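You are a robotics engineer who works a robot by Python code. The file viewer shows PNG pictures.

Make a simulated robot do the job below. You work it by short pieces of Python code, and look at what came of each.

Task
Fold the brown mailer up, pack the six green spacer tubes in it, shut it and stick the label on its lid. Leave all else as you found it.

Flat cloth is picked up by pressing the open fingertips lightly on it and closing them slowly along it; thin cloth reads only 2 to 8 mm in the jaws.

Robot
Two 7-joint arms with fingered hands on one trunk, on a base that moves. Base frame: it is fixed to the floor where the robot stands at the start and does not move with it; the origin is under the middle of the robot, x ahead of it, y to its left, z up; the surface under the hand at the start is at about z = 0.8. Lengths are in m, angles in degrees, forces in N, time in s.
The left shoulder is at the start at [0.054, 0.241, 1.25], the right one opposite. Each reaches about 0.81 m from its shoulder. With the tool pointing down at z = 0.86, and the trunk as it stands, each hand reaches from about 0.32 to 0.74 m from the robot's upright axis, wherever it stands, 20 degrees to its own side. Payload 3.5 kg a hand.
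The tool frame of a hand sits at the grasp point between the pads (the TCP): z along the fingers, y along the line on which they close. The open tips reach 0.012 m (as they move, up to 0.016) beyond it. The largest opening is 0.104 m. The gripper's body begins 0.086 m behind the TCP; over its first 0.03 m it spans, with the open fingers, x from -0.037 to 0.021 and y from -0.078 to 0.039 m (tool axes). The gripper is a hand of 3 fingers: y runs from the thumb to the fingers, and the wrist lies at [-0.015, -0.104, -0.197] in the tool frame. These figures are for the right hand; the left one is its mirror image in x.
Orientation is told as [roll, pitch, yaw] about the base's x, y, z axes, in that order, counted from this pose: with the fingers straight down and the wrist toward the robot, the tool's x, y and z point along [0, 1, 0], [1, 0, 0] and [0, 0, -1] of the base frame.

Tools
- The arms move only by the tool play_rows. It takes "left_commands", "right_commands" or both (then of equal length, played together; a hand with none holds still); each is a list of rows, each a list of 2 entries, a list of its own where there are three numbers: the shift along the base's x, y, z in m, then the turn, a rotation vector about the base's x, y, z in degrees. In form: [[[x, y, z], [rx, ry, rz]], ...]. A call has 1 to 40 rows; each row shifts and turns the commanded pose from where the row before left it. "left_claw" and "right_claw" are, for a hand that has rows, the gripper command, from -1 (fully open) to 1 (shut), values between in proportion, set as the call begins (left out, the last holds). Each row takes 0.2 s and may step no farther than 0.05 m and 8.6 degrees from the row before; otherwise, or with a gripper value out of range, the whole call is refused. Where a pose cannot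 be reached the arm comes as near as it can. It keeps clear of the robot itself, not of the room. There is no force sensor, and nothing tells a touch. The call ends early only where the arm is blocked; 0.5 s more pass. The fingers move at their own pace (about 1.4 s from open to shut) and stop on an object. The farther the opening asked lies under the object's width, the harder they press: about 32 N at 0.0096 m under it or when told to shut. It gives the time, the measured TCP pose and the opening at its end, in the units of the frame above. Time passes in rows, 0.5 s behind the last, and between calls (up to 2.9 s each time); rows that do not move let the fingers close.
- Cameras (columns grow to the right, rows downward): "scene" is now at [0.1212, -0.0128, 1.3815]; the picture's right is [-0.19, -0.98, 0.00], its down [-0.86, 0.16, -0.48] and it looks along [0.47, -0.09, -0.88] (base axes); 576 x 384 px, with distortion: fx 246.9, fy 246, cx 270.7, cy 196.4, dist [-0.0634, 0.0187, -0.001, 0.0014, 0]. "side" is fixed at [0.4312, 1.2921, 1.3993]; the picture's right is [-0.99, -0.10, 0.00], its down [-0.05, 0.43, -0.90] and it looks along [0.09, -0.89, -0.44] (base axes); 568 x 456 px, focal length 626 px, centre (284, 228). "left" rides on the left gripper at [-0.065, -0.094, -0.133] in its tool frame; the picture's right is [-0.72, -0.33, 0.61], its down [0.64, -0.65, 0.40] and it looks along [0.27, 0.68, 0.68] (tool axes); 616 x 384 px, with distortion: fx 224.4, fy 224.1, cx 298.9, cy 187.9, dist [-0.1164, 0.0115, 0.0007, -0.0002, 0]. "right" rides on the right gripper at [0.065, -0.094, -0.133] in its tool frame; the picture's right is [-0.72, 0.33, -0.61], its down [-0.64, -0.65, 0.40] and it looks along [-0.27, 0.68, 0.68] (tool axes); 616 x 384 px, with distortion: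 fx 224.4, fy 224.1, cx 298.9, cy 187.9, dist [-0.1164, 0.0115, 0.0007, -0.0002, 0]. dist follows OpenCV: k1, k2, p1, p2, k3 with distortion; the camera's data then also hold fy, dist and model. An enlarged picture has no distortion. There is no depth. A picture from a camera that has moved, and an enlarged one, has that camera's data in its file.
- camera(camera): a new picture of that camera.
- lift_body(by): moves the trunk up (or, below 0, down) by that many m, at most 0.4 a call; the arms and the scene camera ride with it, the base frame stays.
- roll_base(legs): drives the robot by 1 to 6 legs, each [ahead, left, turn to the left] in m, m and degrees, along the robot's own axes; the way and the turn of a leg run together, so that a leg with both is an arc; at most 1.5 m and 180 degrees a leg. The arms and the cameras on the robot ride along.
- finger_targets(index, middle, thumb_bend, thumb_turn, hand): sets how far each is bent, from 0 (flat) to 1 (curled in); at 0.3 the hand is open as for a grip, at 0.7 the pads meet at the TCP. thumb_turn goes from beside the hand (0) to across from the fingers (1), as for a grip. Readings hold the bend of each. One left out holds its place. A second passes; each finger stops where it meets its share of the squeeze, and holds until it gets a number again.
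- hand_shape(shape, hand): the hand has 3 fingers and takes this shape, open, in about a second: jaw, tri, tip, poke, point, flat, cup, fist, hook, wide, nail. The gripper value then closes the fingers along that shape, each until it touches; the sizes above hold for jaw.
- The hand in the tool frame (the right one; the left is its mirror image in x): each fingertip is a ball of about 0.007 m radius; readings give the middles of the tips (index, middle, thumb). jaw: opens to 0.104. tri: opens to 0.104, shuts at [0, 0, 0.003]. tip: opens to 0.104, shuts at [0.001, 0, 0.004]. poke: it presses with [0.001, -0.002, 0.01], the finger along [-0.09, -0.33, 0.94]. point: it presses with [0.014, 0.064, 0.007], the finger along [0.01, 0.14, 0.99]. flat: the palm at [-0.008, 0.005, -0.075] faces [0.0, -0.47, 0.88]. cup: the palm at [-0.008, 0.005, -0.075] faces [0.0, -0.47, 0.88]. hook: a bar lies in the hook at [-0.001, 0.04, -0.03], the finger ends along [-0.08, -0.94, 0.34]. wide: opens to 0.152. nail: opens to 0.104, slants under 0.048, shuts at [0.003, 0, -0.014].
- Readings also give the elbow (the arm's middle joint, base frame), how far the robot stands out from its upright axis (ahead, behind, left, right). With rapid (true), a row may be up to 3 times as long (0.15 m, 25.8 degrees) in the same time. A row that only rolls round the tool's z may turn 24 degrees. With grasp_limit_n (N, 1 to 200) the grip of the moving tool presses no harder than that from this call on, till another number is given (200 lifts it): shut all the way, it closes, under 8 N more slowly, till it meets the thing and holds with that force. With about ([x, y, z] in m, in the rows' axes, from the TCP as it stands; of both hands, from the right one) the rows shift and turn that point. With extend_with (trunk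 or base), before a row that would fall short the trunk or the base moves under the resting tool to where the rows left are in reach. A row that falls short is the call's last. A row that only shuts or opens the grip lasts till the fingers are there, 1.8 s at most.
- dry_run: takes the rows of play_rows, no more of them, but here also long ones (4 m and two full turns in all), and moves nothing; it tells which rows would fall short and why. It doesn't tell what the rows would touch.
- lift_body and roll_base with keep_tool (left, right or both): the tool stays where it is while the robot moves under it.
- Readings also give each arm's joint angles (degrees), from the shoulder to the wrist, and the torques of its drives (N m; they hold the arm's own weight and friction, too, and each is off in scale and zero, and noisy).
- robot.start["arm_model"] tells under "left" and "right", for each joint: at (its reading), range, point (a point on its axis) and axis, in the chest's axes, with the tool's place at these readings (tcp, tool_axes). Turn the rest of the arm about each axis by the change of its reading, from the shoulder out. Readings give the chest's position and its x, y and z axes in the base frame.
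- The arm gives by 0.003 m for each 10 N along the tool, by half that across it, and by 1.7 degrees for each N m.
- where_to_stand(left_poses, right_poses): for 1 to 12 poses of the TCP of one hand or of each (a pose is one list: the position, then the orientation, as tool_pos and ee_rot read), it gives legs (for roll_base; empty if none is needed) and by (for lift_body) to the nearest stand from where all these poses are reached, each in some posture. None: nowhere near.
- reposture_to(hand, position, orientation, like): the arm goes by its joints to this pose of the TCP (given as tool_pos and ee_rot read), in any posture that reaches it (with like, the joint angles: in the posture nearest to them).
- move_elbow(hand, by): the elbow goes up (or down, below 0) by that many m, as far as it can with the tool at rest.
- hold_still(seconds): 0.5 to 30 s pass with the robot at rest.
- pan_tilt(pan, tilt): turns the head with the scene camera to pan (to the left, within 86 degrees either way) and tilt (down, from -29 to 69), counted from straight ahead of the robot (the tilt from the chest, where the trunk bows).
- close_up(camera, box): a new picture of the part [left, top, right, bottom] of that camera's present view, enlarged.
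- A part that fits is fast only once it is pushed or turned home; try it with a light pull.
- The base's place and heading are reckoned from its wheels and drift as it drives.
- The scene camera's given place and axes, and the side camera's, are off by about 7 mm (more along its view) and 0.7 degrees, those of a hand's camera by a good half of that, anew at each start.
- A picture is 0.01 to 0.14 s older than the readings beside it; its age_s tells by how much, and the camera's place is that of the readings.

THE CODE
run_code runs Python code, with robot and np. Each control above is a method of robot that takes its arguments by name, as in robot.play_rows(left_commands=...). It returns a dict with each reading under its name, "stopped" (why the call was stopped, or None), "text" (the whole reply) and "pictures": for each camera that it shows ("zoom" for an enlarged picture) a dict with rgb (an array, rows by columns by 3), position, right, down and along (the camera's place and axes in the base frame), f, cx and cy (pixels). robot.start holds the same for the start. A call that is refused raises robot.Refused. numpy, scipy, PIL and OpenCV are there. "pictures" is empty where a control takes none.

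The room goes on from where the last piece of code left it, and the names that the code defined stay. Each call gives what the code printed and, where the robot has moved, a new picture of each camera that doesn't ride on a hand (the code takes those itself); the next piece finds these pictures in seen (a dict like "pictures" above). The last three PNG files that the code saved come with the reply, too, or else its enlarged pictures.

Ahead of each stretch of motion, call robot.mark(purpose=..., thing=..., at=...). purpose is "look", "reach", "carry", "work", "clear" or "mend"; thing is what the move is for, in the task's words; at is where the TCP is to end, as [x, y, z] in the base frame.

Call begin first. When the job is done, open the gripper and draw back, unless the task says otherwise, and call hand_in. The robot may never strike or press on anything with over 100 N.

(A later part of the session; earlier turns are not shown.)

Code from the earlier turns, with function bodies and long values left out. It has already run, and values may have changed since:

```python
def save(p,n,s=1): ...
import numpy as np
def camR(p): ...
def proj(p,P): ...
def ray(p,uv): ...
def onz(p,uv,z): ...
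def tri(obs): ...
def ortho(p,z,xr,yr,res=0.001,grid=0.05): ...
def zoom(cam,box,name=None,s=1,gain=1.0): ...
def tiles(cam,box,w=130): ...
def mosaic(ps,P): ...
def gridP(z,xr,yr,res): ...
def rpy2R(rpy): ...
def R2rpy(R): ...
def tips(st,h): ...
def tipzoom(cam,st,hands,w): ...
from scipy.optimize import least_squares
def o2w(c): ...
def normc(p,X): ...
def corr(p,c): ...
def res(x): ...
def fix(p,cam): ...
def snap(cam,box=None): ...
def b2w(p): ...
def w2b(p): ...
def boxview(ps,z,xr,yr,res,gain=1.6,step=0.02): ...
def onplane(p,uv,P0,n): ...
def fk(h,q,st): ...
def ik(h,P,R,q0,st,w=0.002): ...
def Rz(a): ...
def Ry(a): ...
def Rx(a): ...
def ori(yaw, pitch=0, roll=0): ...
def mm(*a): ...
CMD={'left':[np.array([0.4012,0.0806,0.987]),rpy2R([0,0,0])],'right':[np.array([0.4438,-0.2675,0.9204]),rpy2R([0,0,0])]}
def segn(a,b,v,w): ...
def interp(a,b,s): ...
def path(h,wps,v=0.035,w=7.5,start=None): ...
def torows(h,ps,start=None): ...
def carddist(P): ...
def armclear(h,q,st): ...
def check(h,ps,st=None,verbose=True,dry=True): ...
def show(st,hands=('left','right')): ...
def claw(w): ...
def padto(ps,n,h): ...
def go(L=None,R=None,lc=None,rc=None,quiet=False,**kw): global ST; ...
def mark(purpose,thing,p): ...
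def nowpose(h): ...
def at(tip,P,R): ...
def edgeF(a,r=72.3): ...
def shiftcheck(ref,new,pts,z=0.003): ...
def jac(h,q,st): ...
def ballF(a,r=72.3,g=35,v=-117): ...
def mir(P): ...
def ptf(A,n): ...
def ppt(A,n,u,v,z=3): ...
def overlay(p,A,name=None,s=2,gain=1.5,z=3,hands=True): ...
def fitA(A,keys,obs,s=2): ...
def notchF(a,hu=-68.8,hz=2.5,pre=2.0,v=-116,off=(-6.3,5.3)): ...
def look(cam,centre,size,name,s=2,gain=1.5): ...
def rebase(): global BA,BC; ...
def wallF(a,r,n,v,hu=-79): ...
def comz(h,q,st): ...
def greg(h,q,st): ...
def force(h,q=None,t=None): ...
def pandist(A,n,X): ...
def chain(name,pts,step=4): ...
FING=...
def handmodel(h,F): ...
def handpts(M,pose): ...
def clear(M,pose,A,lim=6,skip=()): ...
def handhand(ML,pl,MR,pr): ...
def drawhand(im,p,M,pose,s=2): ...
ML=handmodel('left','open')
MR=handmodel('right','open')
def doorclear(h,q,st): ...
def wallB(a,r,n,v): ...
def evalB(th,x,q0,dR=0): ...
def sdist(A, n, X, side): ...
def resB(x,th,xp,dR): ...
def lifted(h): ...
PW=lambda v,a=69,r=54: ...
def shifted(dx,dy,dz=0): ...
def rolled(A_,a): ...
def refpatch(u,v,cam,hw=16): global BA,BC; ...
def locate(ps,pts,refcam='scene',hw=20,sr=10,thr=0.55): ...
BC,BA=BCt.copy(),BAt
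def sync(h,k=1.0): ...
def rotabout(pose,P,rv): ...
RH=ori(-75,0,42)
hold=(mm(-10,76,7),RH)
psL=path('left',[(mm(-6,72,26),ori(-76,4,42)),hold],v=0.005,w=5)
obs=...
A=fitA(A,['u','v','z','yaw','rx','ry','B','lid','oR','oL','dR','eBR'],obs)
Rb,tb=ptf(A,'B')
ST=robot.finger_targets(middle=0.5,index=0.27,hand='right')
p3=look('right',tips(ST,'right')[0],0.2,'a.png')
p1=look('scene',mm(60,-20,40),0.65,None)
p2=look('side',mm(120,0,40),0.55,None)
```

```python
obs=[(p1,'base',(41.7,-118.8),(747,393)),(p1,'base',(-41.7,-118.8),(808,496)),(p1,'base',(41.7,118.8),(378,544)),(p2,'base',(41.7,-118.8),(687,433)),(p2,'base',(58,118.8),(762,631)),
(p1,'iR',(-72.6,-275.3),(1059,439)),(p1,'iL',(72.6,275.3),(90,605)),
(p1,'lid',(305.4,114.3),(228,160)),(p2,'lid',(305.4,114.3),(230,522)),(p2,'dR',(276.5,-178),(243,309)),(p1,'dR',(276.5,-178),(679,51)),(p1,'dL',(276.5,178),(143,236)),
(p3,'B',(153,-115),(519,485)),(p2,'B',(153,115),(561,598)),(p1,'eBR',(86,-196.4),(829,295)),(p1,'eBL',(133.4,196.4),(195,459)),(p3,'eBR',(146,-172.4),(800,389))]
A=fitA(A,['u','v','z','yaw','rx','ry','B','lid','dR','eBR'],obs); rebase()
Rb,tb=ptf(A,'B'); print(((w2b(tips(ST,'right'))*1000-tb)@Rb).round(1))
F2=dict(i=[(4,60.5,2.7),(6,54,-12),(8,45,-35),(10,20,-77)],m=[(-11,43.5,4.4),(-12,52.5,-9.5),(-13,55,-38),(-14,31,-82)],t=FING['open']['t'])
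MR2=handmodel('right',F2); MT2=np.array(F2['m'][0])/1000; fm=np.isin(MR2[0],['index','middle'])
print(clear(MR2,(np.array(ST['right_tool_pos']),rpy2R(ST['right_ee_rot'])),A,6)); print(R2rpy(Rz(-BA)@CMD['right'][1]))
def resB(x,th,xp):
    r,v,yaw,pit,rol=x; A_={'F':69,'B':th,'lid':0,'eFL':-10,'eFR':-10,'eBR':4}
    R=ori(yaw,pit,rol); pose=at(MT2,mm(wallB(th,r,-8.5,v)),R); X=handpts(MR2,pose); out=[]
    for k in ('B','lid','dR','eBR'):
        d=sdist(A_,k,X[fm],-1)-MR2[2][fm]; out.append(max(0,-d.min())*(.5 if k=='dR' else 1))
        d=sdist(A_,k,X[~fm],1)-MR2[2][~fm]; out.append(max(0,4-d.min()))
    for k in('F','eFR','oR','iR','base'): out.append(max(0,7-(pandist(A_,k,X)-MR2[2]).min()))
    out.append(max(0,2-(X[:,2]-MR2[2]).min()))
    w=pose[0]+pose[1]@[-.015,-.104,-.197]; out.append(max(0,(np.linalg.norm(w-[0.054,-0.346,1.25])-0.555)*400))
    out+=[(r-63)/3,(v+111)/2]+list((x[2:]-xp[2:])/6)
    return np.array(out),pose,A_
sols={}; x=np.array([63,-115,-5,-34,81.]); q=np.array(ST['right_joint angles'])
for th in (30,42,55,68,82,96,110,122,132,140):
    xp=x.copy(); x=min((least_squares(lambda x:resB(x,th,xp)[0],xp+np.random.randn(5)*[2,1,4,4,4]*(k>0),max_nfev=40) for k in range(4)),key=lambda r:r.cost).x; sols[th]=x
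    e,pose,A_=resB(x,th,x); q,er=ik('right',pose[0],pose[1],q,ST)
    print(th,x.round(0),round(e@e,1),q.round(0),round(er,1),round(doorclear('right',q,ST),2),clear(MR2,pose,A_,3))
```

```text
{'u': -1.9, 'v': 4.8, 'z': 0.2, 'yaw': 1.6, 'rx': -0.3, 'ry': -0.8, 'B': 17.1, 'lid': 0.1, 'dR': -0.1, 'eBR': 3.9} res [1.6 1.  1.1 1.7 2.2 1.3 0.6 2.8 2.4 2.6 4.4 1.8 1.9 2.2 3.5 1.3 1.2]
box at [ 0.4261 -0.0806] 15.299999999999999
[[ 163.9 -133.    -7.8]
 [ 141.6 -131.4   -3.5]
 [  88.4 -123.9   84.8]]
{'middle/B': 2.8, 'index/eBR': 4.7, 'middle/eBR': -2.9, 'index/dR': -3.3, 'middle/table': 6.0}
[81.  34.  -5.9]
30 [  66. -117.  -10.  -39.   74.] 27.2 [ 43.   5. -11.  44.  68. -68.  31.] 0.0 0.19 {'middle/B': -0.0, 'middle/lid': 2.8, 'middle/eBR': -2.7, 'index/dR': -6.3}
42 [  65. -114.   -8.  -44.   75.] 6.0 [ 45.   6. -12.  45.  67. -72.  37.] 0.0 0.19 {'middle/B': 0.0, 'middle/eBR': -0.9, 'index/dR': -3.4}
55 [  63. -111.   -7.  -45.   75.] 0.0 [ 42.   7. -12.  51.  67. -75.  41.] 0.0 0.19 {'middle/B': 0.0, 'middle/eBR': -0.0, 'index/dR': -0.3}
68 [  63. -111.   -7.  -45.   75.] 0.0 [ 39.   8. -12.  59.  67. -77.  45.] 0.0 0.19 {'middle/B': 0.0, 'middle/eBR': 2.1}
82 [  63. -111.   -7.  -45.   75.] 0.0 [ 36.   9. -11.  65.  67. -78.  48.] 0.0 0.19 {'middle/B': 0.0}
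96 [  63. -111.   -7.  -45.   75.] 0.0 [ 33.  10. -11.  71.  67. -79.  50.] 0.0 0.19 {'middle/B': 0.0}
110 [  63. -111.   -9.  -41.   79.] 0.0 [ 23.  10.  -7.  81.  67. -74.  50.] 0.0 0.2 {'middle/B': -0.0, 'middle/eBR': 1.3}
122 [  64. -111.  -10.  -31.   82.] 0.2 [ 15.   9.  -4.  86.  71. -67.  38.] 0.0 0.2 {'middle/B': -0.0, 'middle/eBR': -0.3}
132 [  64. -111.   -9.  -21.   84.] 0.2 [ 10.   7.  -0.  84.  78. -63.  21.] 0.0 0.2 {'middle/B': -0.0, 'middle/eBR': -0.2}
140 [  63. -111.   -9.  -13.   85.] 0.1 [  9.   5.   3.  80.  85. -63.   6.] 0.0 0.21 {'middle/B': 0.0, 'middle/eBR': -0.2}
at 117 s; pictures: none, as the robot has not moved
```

```python
Lp=(CMD['left'][0]+[0,0,-0.007],CMD['left'][1])
def poseB(th,r,v,yaw,pit,rol): return at(MT2,mm(wallB(th,r,-8.5,v)),ori(yaw,pit,rol))
wps=[poseB(23,63,-126,-7,-35,79),poseB(28,62,-121,-8,-37,77),poseB(34,62,-116,-9,-40,75),poseB(40,62,-112,-8,-43,75),poseB(47,62,-110,-8,-45,75)]
check('right',wps)
mark('work','brown mailer',wps[-1][0])
go(L=[Lp,Lp]+[Lp]*5,R=[CMD['right'][:]]*2+wps); print(force('left'),force('right'))
A.update(B=46,rx=0,ry=0,z=0)
p3=look('right',tips(ST,'right')[0],0.2,None); overlay(p3,A,'a.png'); p1=look('scene',mm(60,-20,40),0.65,None); overlay(p1,A,'b.png'); p2=look('side',mm(90,0,70),0.55,None); overlay(p2,A,'c.png');
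```

```text
right n 5 q [ 43.   6. -12.  49.  67. -73.  40.] err 0.0 card clear 0.396 elbow [ 0.26 -0.37  1.03]
   dry: every row is in reach
right 
left tcp(box) [-3.9 71.3 11.1] dev [ 2.2 -0.1 11.1] rotdev [-0.8 -1.2  0.6] w 0.0925 jaw [0.28, 0.3, 0.38, 0.99]
    tips(box) [[8.0, 12.2, 7.8], [20.6, 17.5, 16.7], [-15.8, 125.4, 10.6]] q [22.9, 34.2, -71.0, 114.9, -22.0, -58.2, 12.0]
right tcp(box) [ 105.  -107.7   80.2] dev [-0.1  0.5  0.1] rotdev [-0.4 -0.3 -0.2] w 0.0994 fingers [0.32, 0.41, 0.33, 0.97]
    tips(box) [[144.9, -109.0, 41.6], [128.0, -111.3, 40.7], [63.6, -98.8, 121.7]] q [42.5, 6.2, -12.3, 50.1, 66.6, -72.7, 40.8]
[  2.1  -1.8 -17.1] [-8.   3.2  4.4]
at 126 s; pictures: scene, side, a.png, b.png, c.png
```

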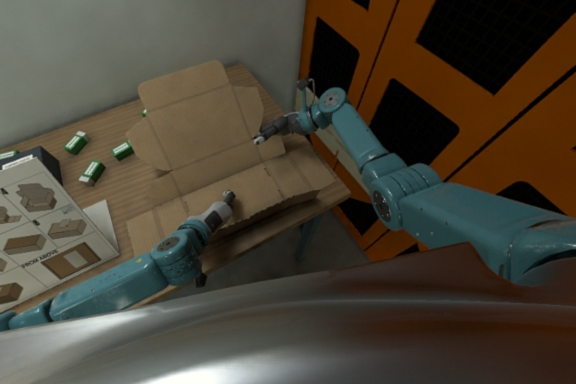

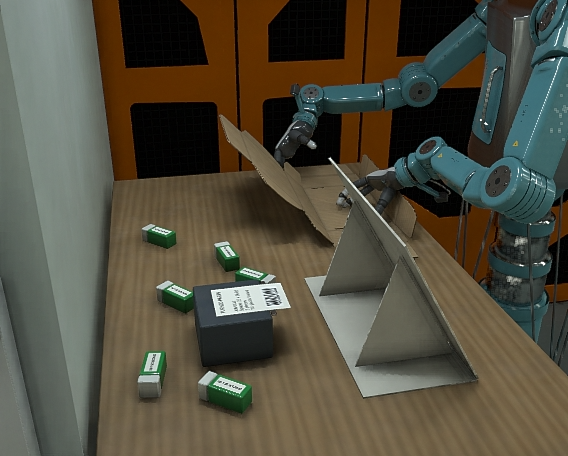

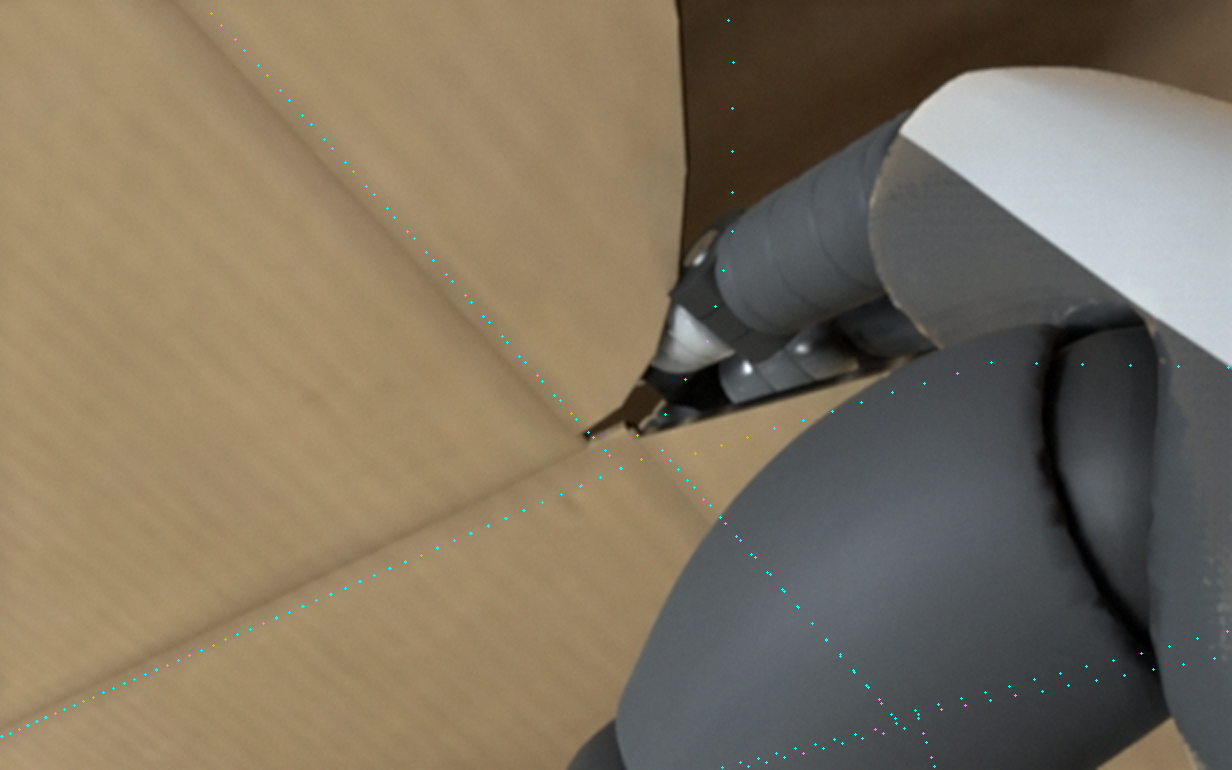

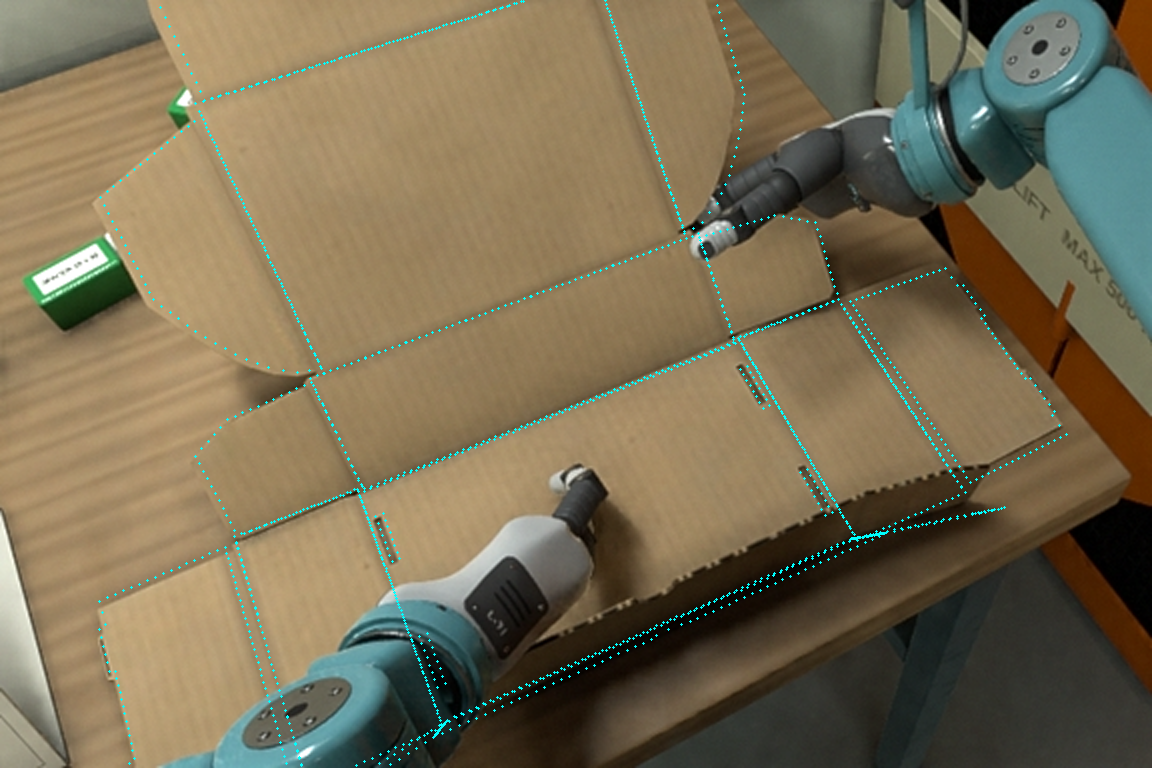

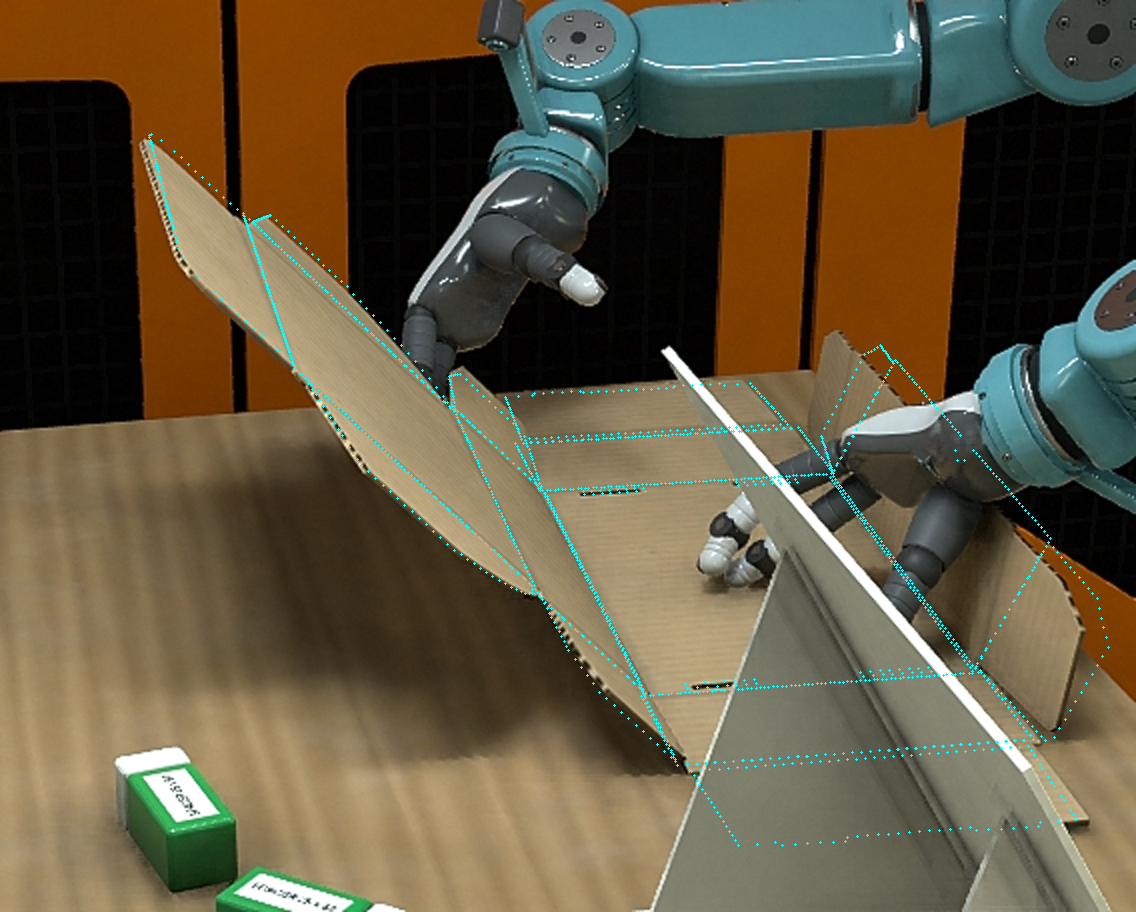

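```python
p1=look('scene',mm(60,0,30),0.7,'a.png')
p2=look('side',mm(60,0,50),0.6,'b.png')
show(ST)
arc=[(55,63,-111,-7,-45,75),(68,63,-111,-7,-45,75),(82,63,-111,-7,-45,75),(96,63,-111,-7,-45,75),(110,63,-111,-9,-41,79),(122,64,-111,-10,-31,82),(132,64,-111,-9,-21,84),(139,63,-111,-9,-14,85)]
ps=path('right',[poseB(*a) for a in arc],v=0.012,w=4)
check('right',ps)
for a in arc:
    B=dict(A); B['B']=a[0]
    print(a[0],clear(MR2,poseB(*a),B),clear(ML,CMD['left'],B))
```

```text
left tcp(box) [-3.9 71.3 11.1] dev [ 2.2 -0.1 11.1] rotdev [-0.8 -1.2  0.6] w 0.0925 jaw [0.28, 0.3, 0.38, 0.99]
    tips(box) [[8.0, 12.2, 7.8], [20.6, 17.5, 16.7], [-15.8, 125.4, 10.6]] q [22.9, 34.2, -71.0, 114.9, -22.0, -58.2, 12.0]
right tcp(box) [ 105.  -107.7   80.2] dev [-0.1  0.5  0.1] rotdev [-0.4 -0.3 -0.2] w 0.0994 fingers [0.32, 0.41, 0.33, 0.97]
    tips(box) [[144.9, -109.0, 41.6], [128.0, -111.3, 40.7], [63.6, -98.8, 121.7]] q [42.5, 6.2, -12.3, 50.1, 66.6, -72.7, 40.8]
right n 17 q [  9.   6.   1.  81.  85. -63.   9.] err 0.0 card clear 0.397 elbow [ 0.1  -0.38  0.95]
   dry: every row is in reach
right 
55 {'middle/B': 0.0, 'middle/lid': 4.8, 'middle/eBR': -0.1, 'index/dR': -0.7} {'index/base': -7.6, 'thumb/base': -7.2, 'middle/base': -5.6, 'palm/F': 4.7, 'thumb/oL': -8.5, 'index/table': -13.8, 'thumb/table': -9.7, 'middle/table': -2.6}
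68 {'middle/B': 0.0, 'middle/lid': 4.8, 'middle/eBR': 2.1, 'index/dR': 2.9} {'index/base': -7.6, 'thumb/base': -7.2, 'middle/base': -5.6, 'palm/F': 4.7, 'thumb/oL': -8.5, 'index/table': -13.8, 'thumb/table': -9.7, 'middle/table': -2.6}
82 {'middle/B': 0.0, 'middle/lid': 4.8, 'middle/eBR': 3.9} {'index/base': -7.6, 'thumb/base': -7.2, 'middle/base': -5.6, 'palm/F': 4.7, 'thumb/oL': -8.5, 'index/table': -13.8, 'thumb/table': -9.7, 'middle/table': -2.6}
96 {'middle/B': 0.0, 'middle/lid': 4.8, 'middle/eBR': 3.5} {'index/base': -7.6, 'thumb/base': -7.2, 'middle/base': -5.6, 'palm/F': 4.7, 'thumb/oL': -8.5, 'index/table': -13.8, 'thumb/table': -9.7, 'middle/table': -2.6}
110 {'middle/B': 0.0, 'middle/lid': 4.8, 'middle/eBR': 1.8, 'thumb/dR': 3.0} {'index/base': -7.6, 'thumb/base': -7.2, 'middle/base': -5.6, 'palm/F': 4.7, 'thumb/oL': -8.5, 'index/table': -13.8, 'thumb/table': -9.7, 'middle/table': -2.6}
122 {'middle/B': 0.0, 'middle/lid': 4.0, 'middle/eBR': -0.3, 'thumb/dR': 3.2} {'index/base': -7.6, 'thumb/base': -7.2, 'middle/base': -5.6, 'palm/F': 4.7, 'thumb/oL': -8.5, 'index/table': -13.8, 'thumb/table': -9.7, 'middle/table': -2.6}
132 {'middle/B': 0.0, 'middle/lid': 4.0, 'middle/eBR': -0.3, 'thumb/dR': 3.6} {'index/base': -7.6, 'thumb/base': -7.2, 'middle/base': -5.6, 'palm/F': 4.7, 'thumb/oL': -8.5, 'index/table': -13.8, 'thumb/table': -9.7, 'middle/table': -2.6}
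139 {'middle/B': -0.0, 'middle/lid': 4.8, 'middle/eBR': -0.7, 'thumb/dR': 3.6} {'index/base': -7.6, 'thumb/base': -7.2, 'middle/base': -5.6, 'palm/F': 4.7, 'wrist/lid': -8.9, 'wrist/tuck': -7.5, 'thumb/oL': -8.5, 'wrist/dL': -7.9, 'index/table': -13.8, 'thumb/table': -9.7, 'middle/table': -2.6}
at 132 s; pictures: scene, side, a.png, b.png
```

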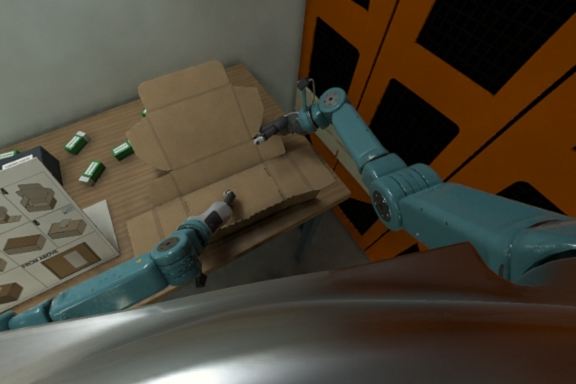

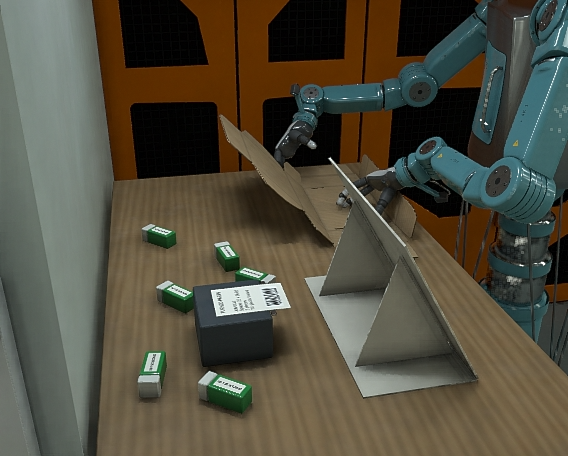

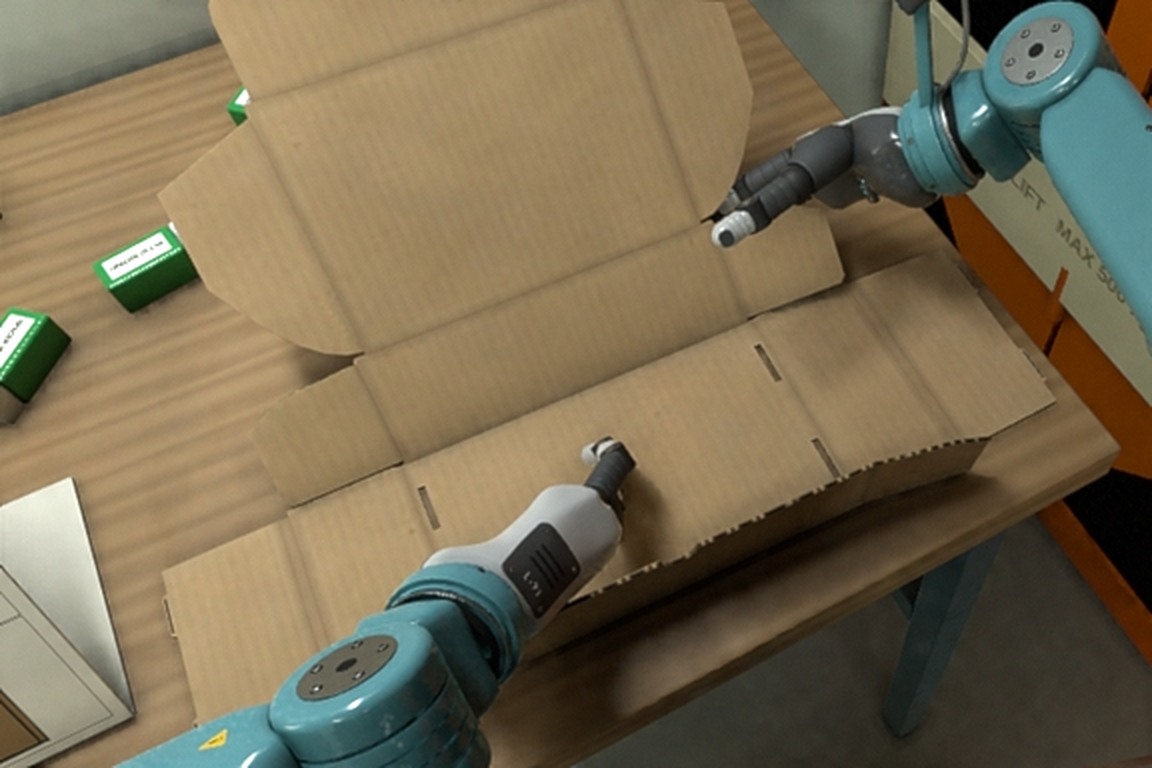

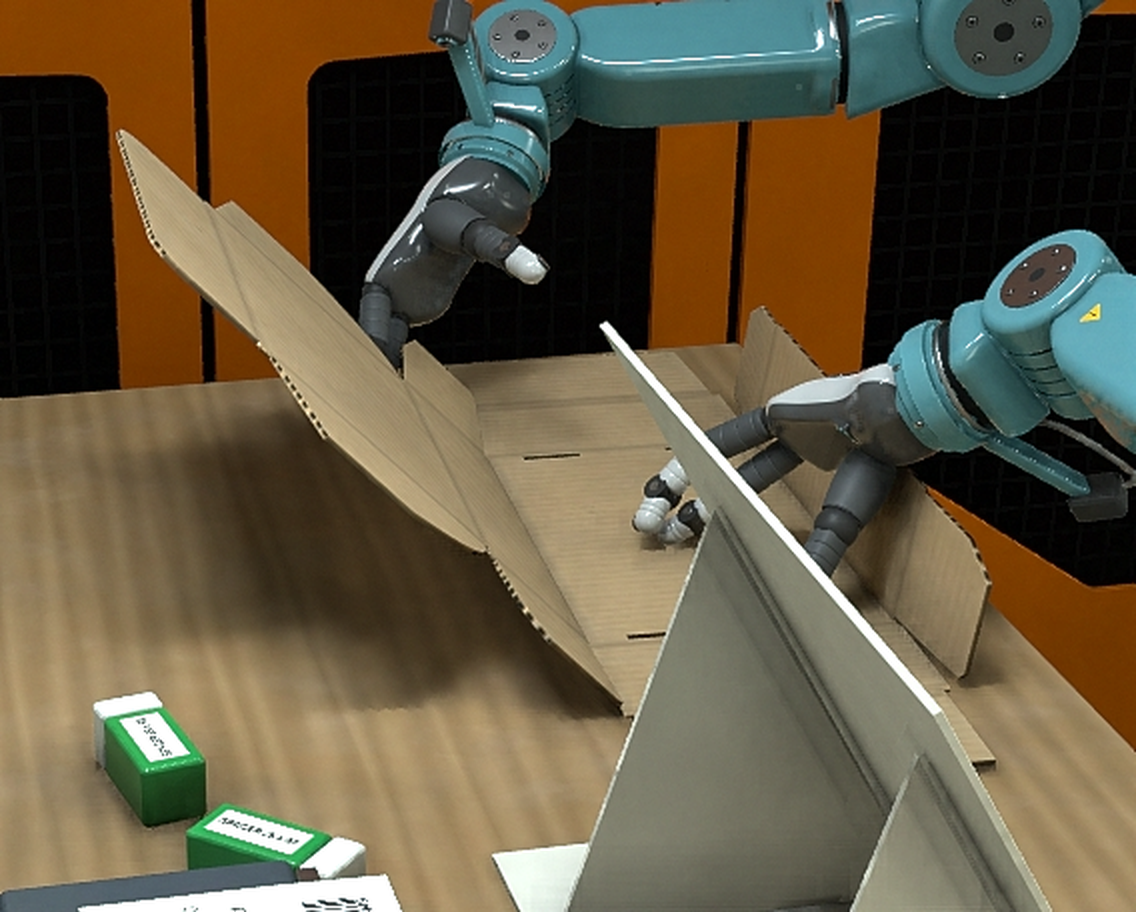

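```python
ps=path('right',[poseB(*a) for a in arc[:4]],v=0.016,w=5)
mark('work','back wall of the mailer',ps[-1][0])
go(R=ps)
print(force('right'),force('left'))
B=dict(A); B['B']=96
p1=look('scene',mm(60,0,60),0.7,None); overlay(p1,B,'a.png')
p2=look('side',mm(60,0,100),0.7,None); overlay(p2,B,'b.png')
```

```text
right tcp(box) [  58.4 -108.7  105.4] dev [-0.   1.   1.3] rotdev [-0.  -0.9 -0.4] w 0.1059 fingers [0.28, 0.41, 0.33, 0.97]
    tips(box) [[105.4, -112.0, 66.6], [82.0, -111.7, 66.2], [16.4, -100.4, 146.4]] q [32.6, 13.7, -16.3, 72.6, 70.8, -74.8, 51.6]
[-5.   0.6  1.8] [  1.6  -0.4 -16.8]
at 137 s; pictures: scene, side, a.png, b.png
```

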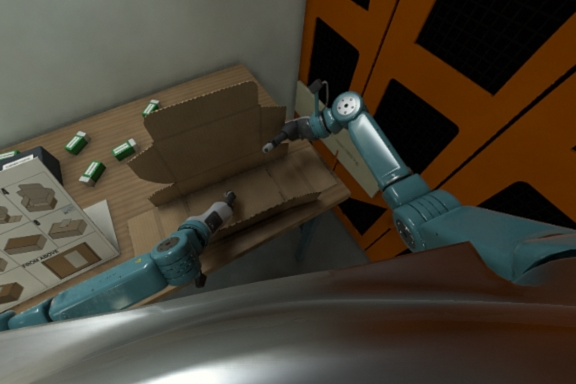

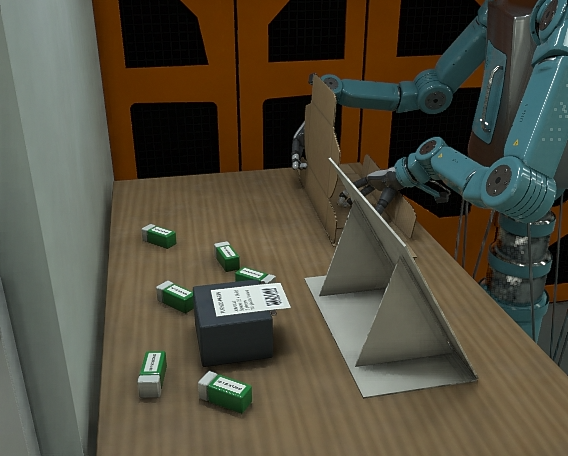

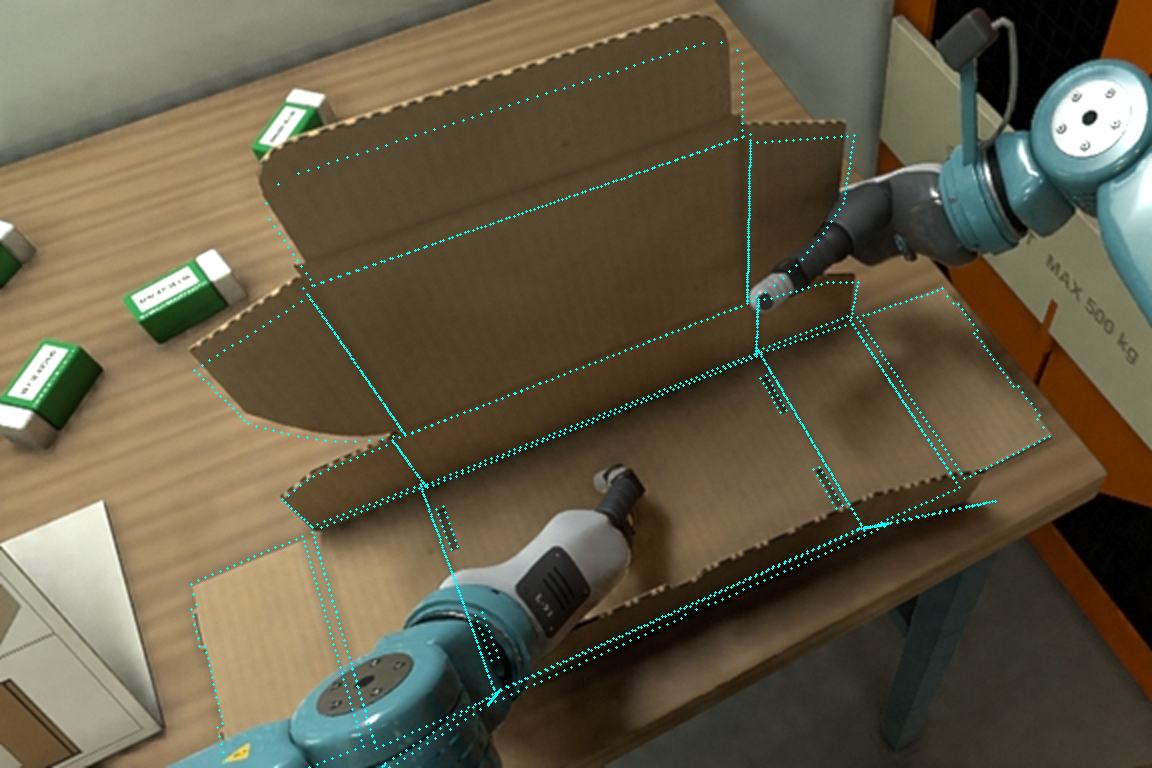

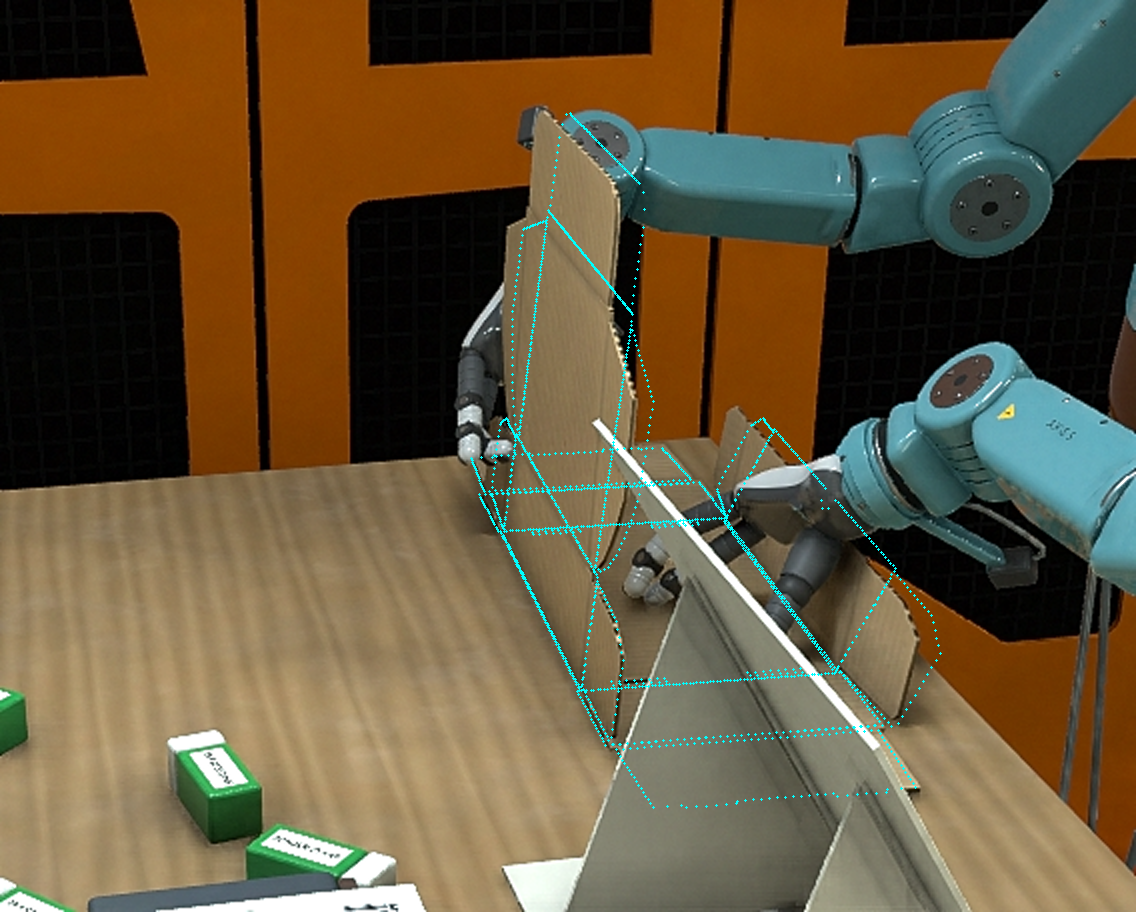

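```python
ps=path('right',[poseB(*a) for a in arc[4:7]],v=0.014,w=5)
mark('work','back wall of the mailer',ps[-1][0])
go(R=ps)
print(force('right'),force('left'))
B=dict(A); B['B']=130; B['F']=78
p1=look('scene',mm(0,0,60),0.7,None); overlay(p1,B,'a.png')
p2=look('side',mm(0,0,100),0.7,None); overlay(p2,B,'b.png')
```

```text
right tcp(box) [   8.  -106.3   82.5] dev [2.1 2.2 1.5] rotdev [-0.2 -0.5 -0.2] w 0.1059 fingers [0.28, 0.44, 0.33, 0.97]
    tips(box) [[66.4, -113.7, 66.2], [42.2, -110.4, 58.3], [-46.2, -94.7, 103.3]] q [11.1, 11.4, -6.2, 84.0, 82.7, -58.5, 22.4]
[-4.3  1.3 -1.5] [  1.2   0.7 -16.3]
at 143 s; pictures: scene, side, a.png, b.png
```

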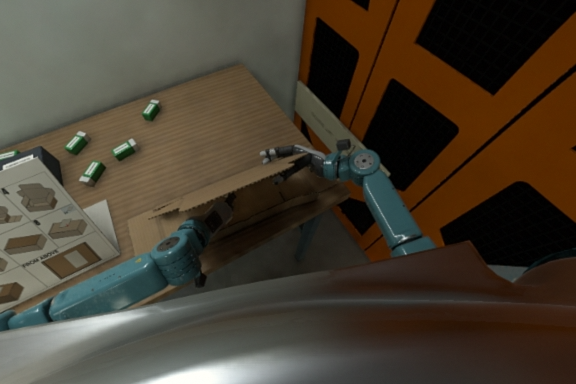

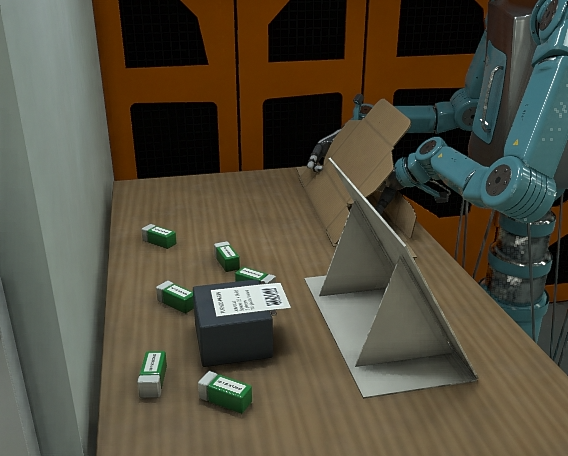

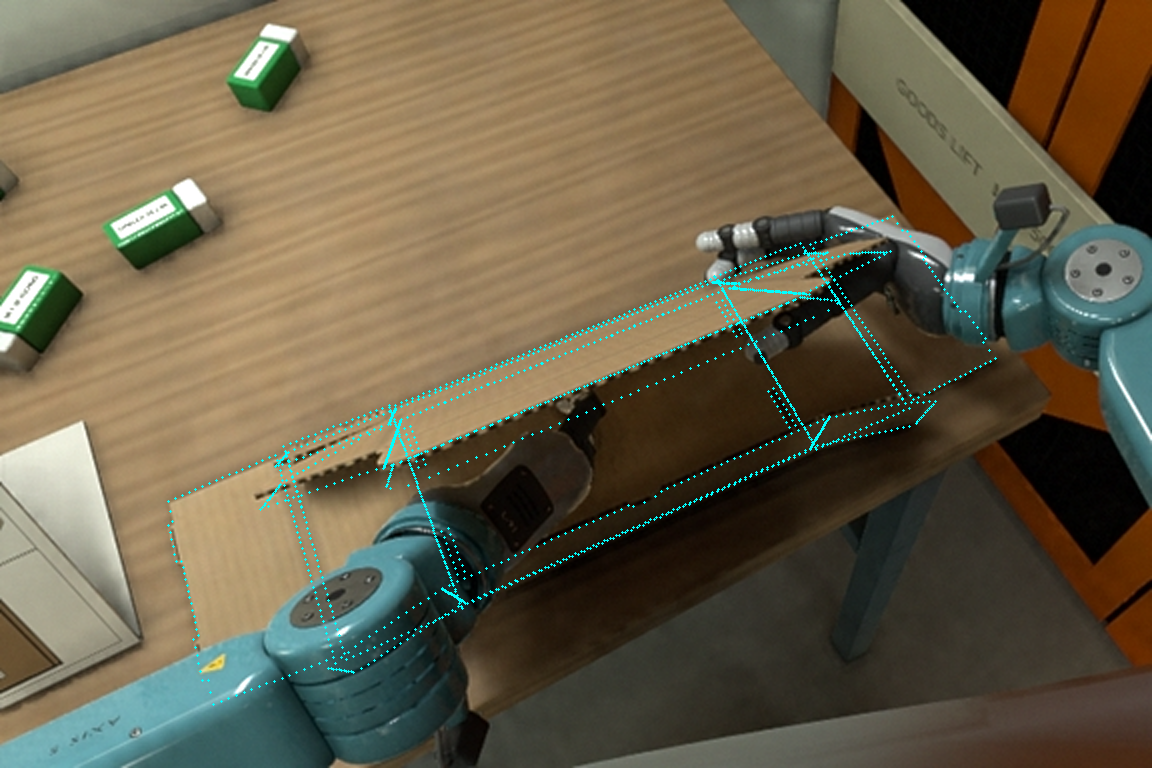

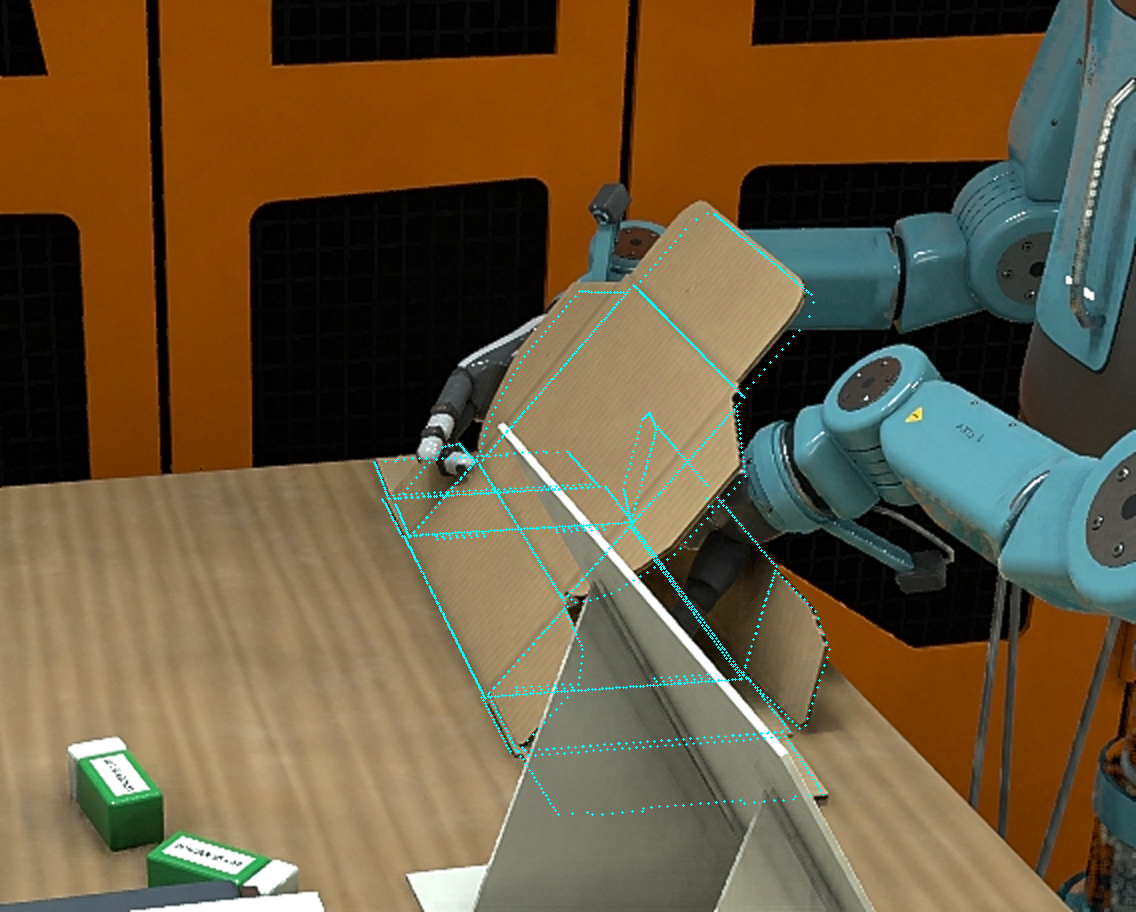

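```python
ps=path('right',[poseB(143,62,-110,-9,-13,85)],v=0.008,w=4)
check('right',ps)
mark('work','back wall of the mailer',ps[-1][0])
go(R=ps)
print(force('right'),force('left'))
B=dict(A); B['B']=138; B['F']=78
p1=look('scene',mm(0,0,60),0.7,None); overlay(p1,B,'a.png')
p2=look('side',mm(0,0,100),0.7,None); overlay(p2,B,'b.png')
```

```text
right n 3 q [  8.   9.  -3.  80.  90. -59.   6.] err 0.0 card clear 0.396 elbow [ 0.1  -0.39  0.96]
   dry: every row is in reach
right 
right tcp(box) [  -3.  -105.9   69.2] dev [2.2 1.3 2.8] rotdev [-0.4 -1.   0. ] w 0.1059 fingers [0.28, 0.44, 0.33, 0.97]
    tips(box) [[57.1, -113.5, 61.8], [34.3, -110.2, 50.4], [-59.8, -94.0, 81.6]] q [8.9, 12.3, -7.3, 80.6, 93.6, -54.8, 5.8]
[-3.5  0.  -7.5] [  1.5   0.8 -16.6]
at 149 s; pictures: scene, side, a.png, b.png
```

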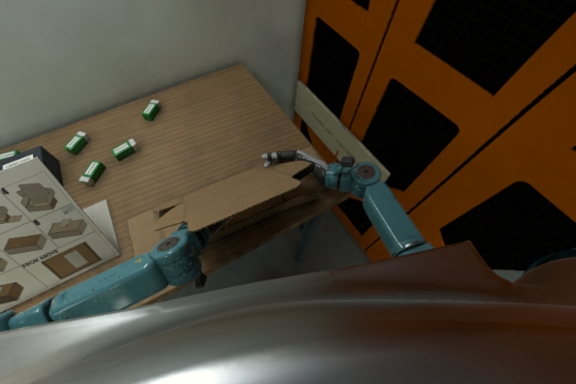

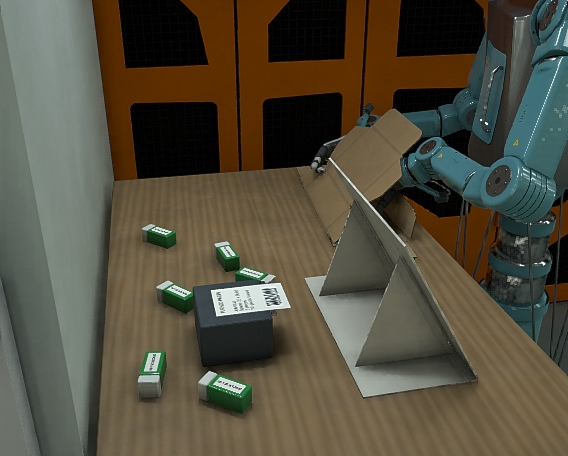

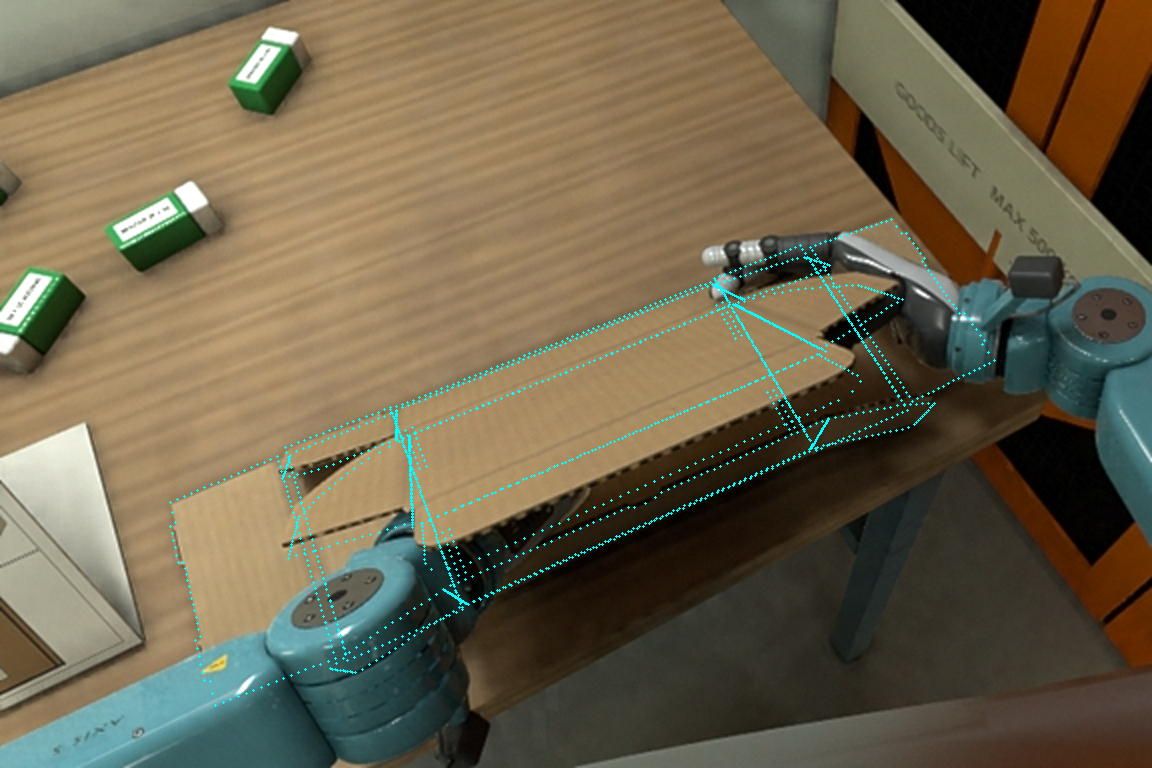

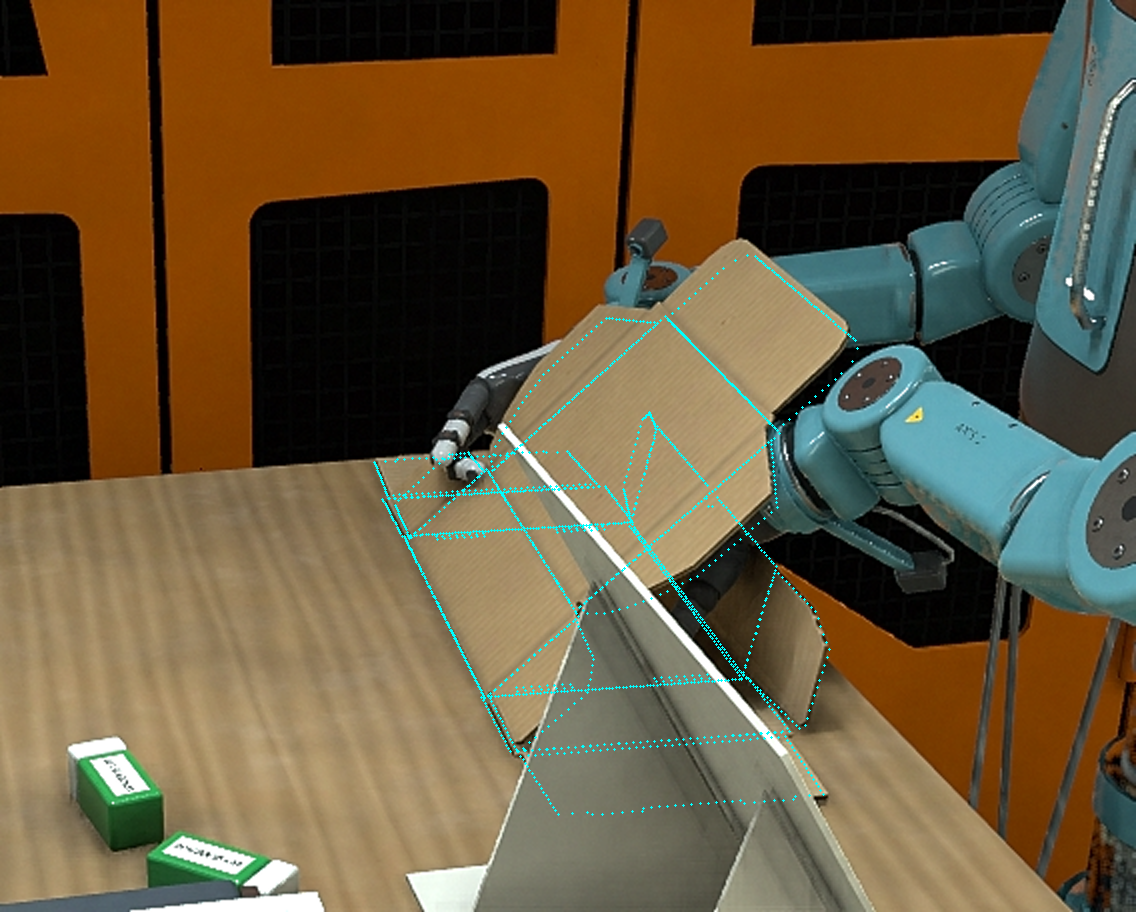

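```python
for i in range(3):
    ST=robot.hold_still(seconds=8)
    print(force('right'),force('left'),(w2b(tips(ST,'right'))*1000).round(1)[1])
```

```text
[-4.6 -0.  -6.9] [  1.7  -0.7 -16.4] [  35.2 -109.2   52. ]
[-5.3 -0.2 -6.8] [  0.6   0.1 -16.1] [  35.2 -109.1   52. ]
[-4.2 -0.1 -7.4] [  0.8   0.2 -15.6] [  35.2 -109.2   51.9]
at 176 s; pictures: scene, side
```

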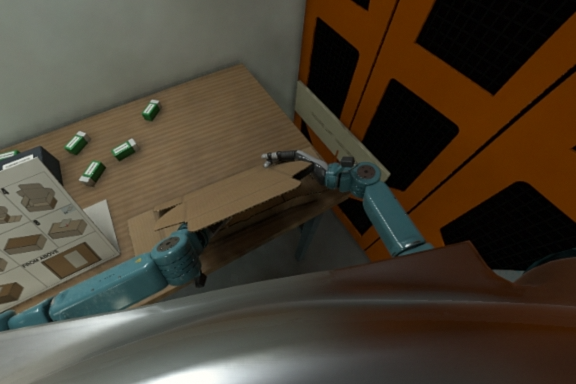

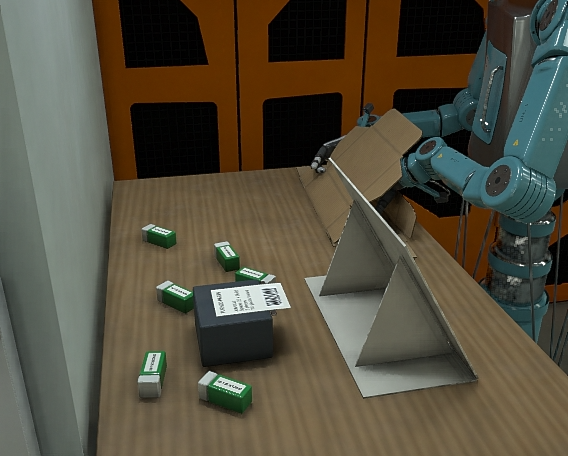

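```python
back=[(132,64,-111,-9,-21,84),(122,64,-111,-10,-31,82),(110,63,-111,-9,-38,79),(96,63,-111,-7,-40,76),(82,62,-112,-7,-40,75),(68,58,-120,-7,-38,75),(57,54,-132,-7,-36,75),(47,50,-142,-7,-35,75)]
ps=path('right',[poseB(*a) for a in back],v=0.018,w=6)
q=check('right',ps); print(doorclear('right',q,ST))
for a in back:
    B=dict(A); B['B']=max(a[0],52); B['F']=78
    print(a[0],clear(MR2,poseB(*a),B))
```

```text
right n 11 q [ 40.  13. -18.  50.  80. -67.  27.] err 0.0 card clear 0.397 elbow [ 0.24 -0.41  1.02]
   dry: every row is in reach
right 
0.16088307598326673
132 {'middle/B': 0.0, 'middle/lid': 4.0, 'middle/eBR': -0.3, 'thumb/dR': 3.6}
122 {'middle/B': 0.0, 'middle/lid': 4.0, 'middle/eBR': -0.3, 'thumb/dR': 3.2}
110 {'middle/B': 0.0, 'middle/lid': 4.8, 'middle/eBR': 1.7}
96 {'middle/B': 0.0, 'middle/lid': 4.8, 'middle/eBR': 3.6}
82 {'middle/B': 0.0, 'middle/lid': 5.6, 'middle/eBR': 3.4}
68 {'middle/B': 0.0, 'middle/eBR': 0.4}
57 {'middle/B': 5.0, 'middle/eBR': 0.6}
47 {'index/eBR': 6.0, 'middle/eBR': 4.5}
at 179 s; pictures: scene, side
```

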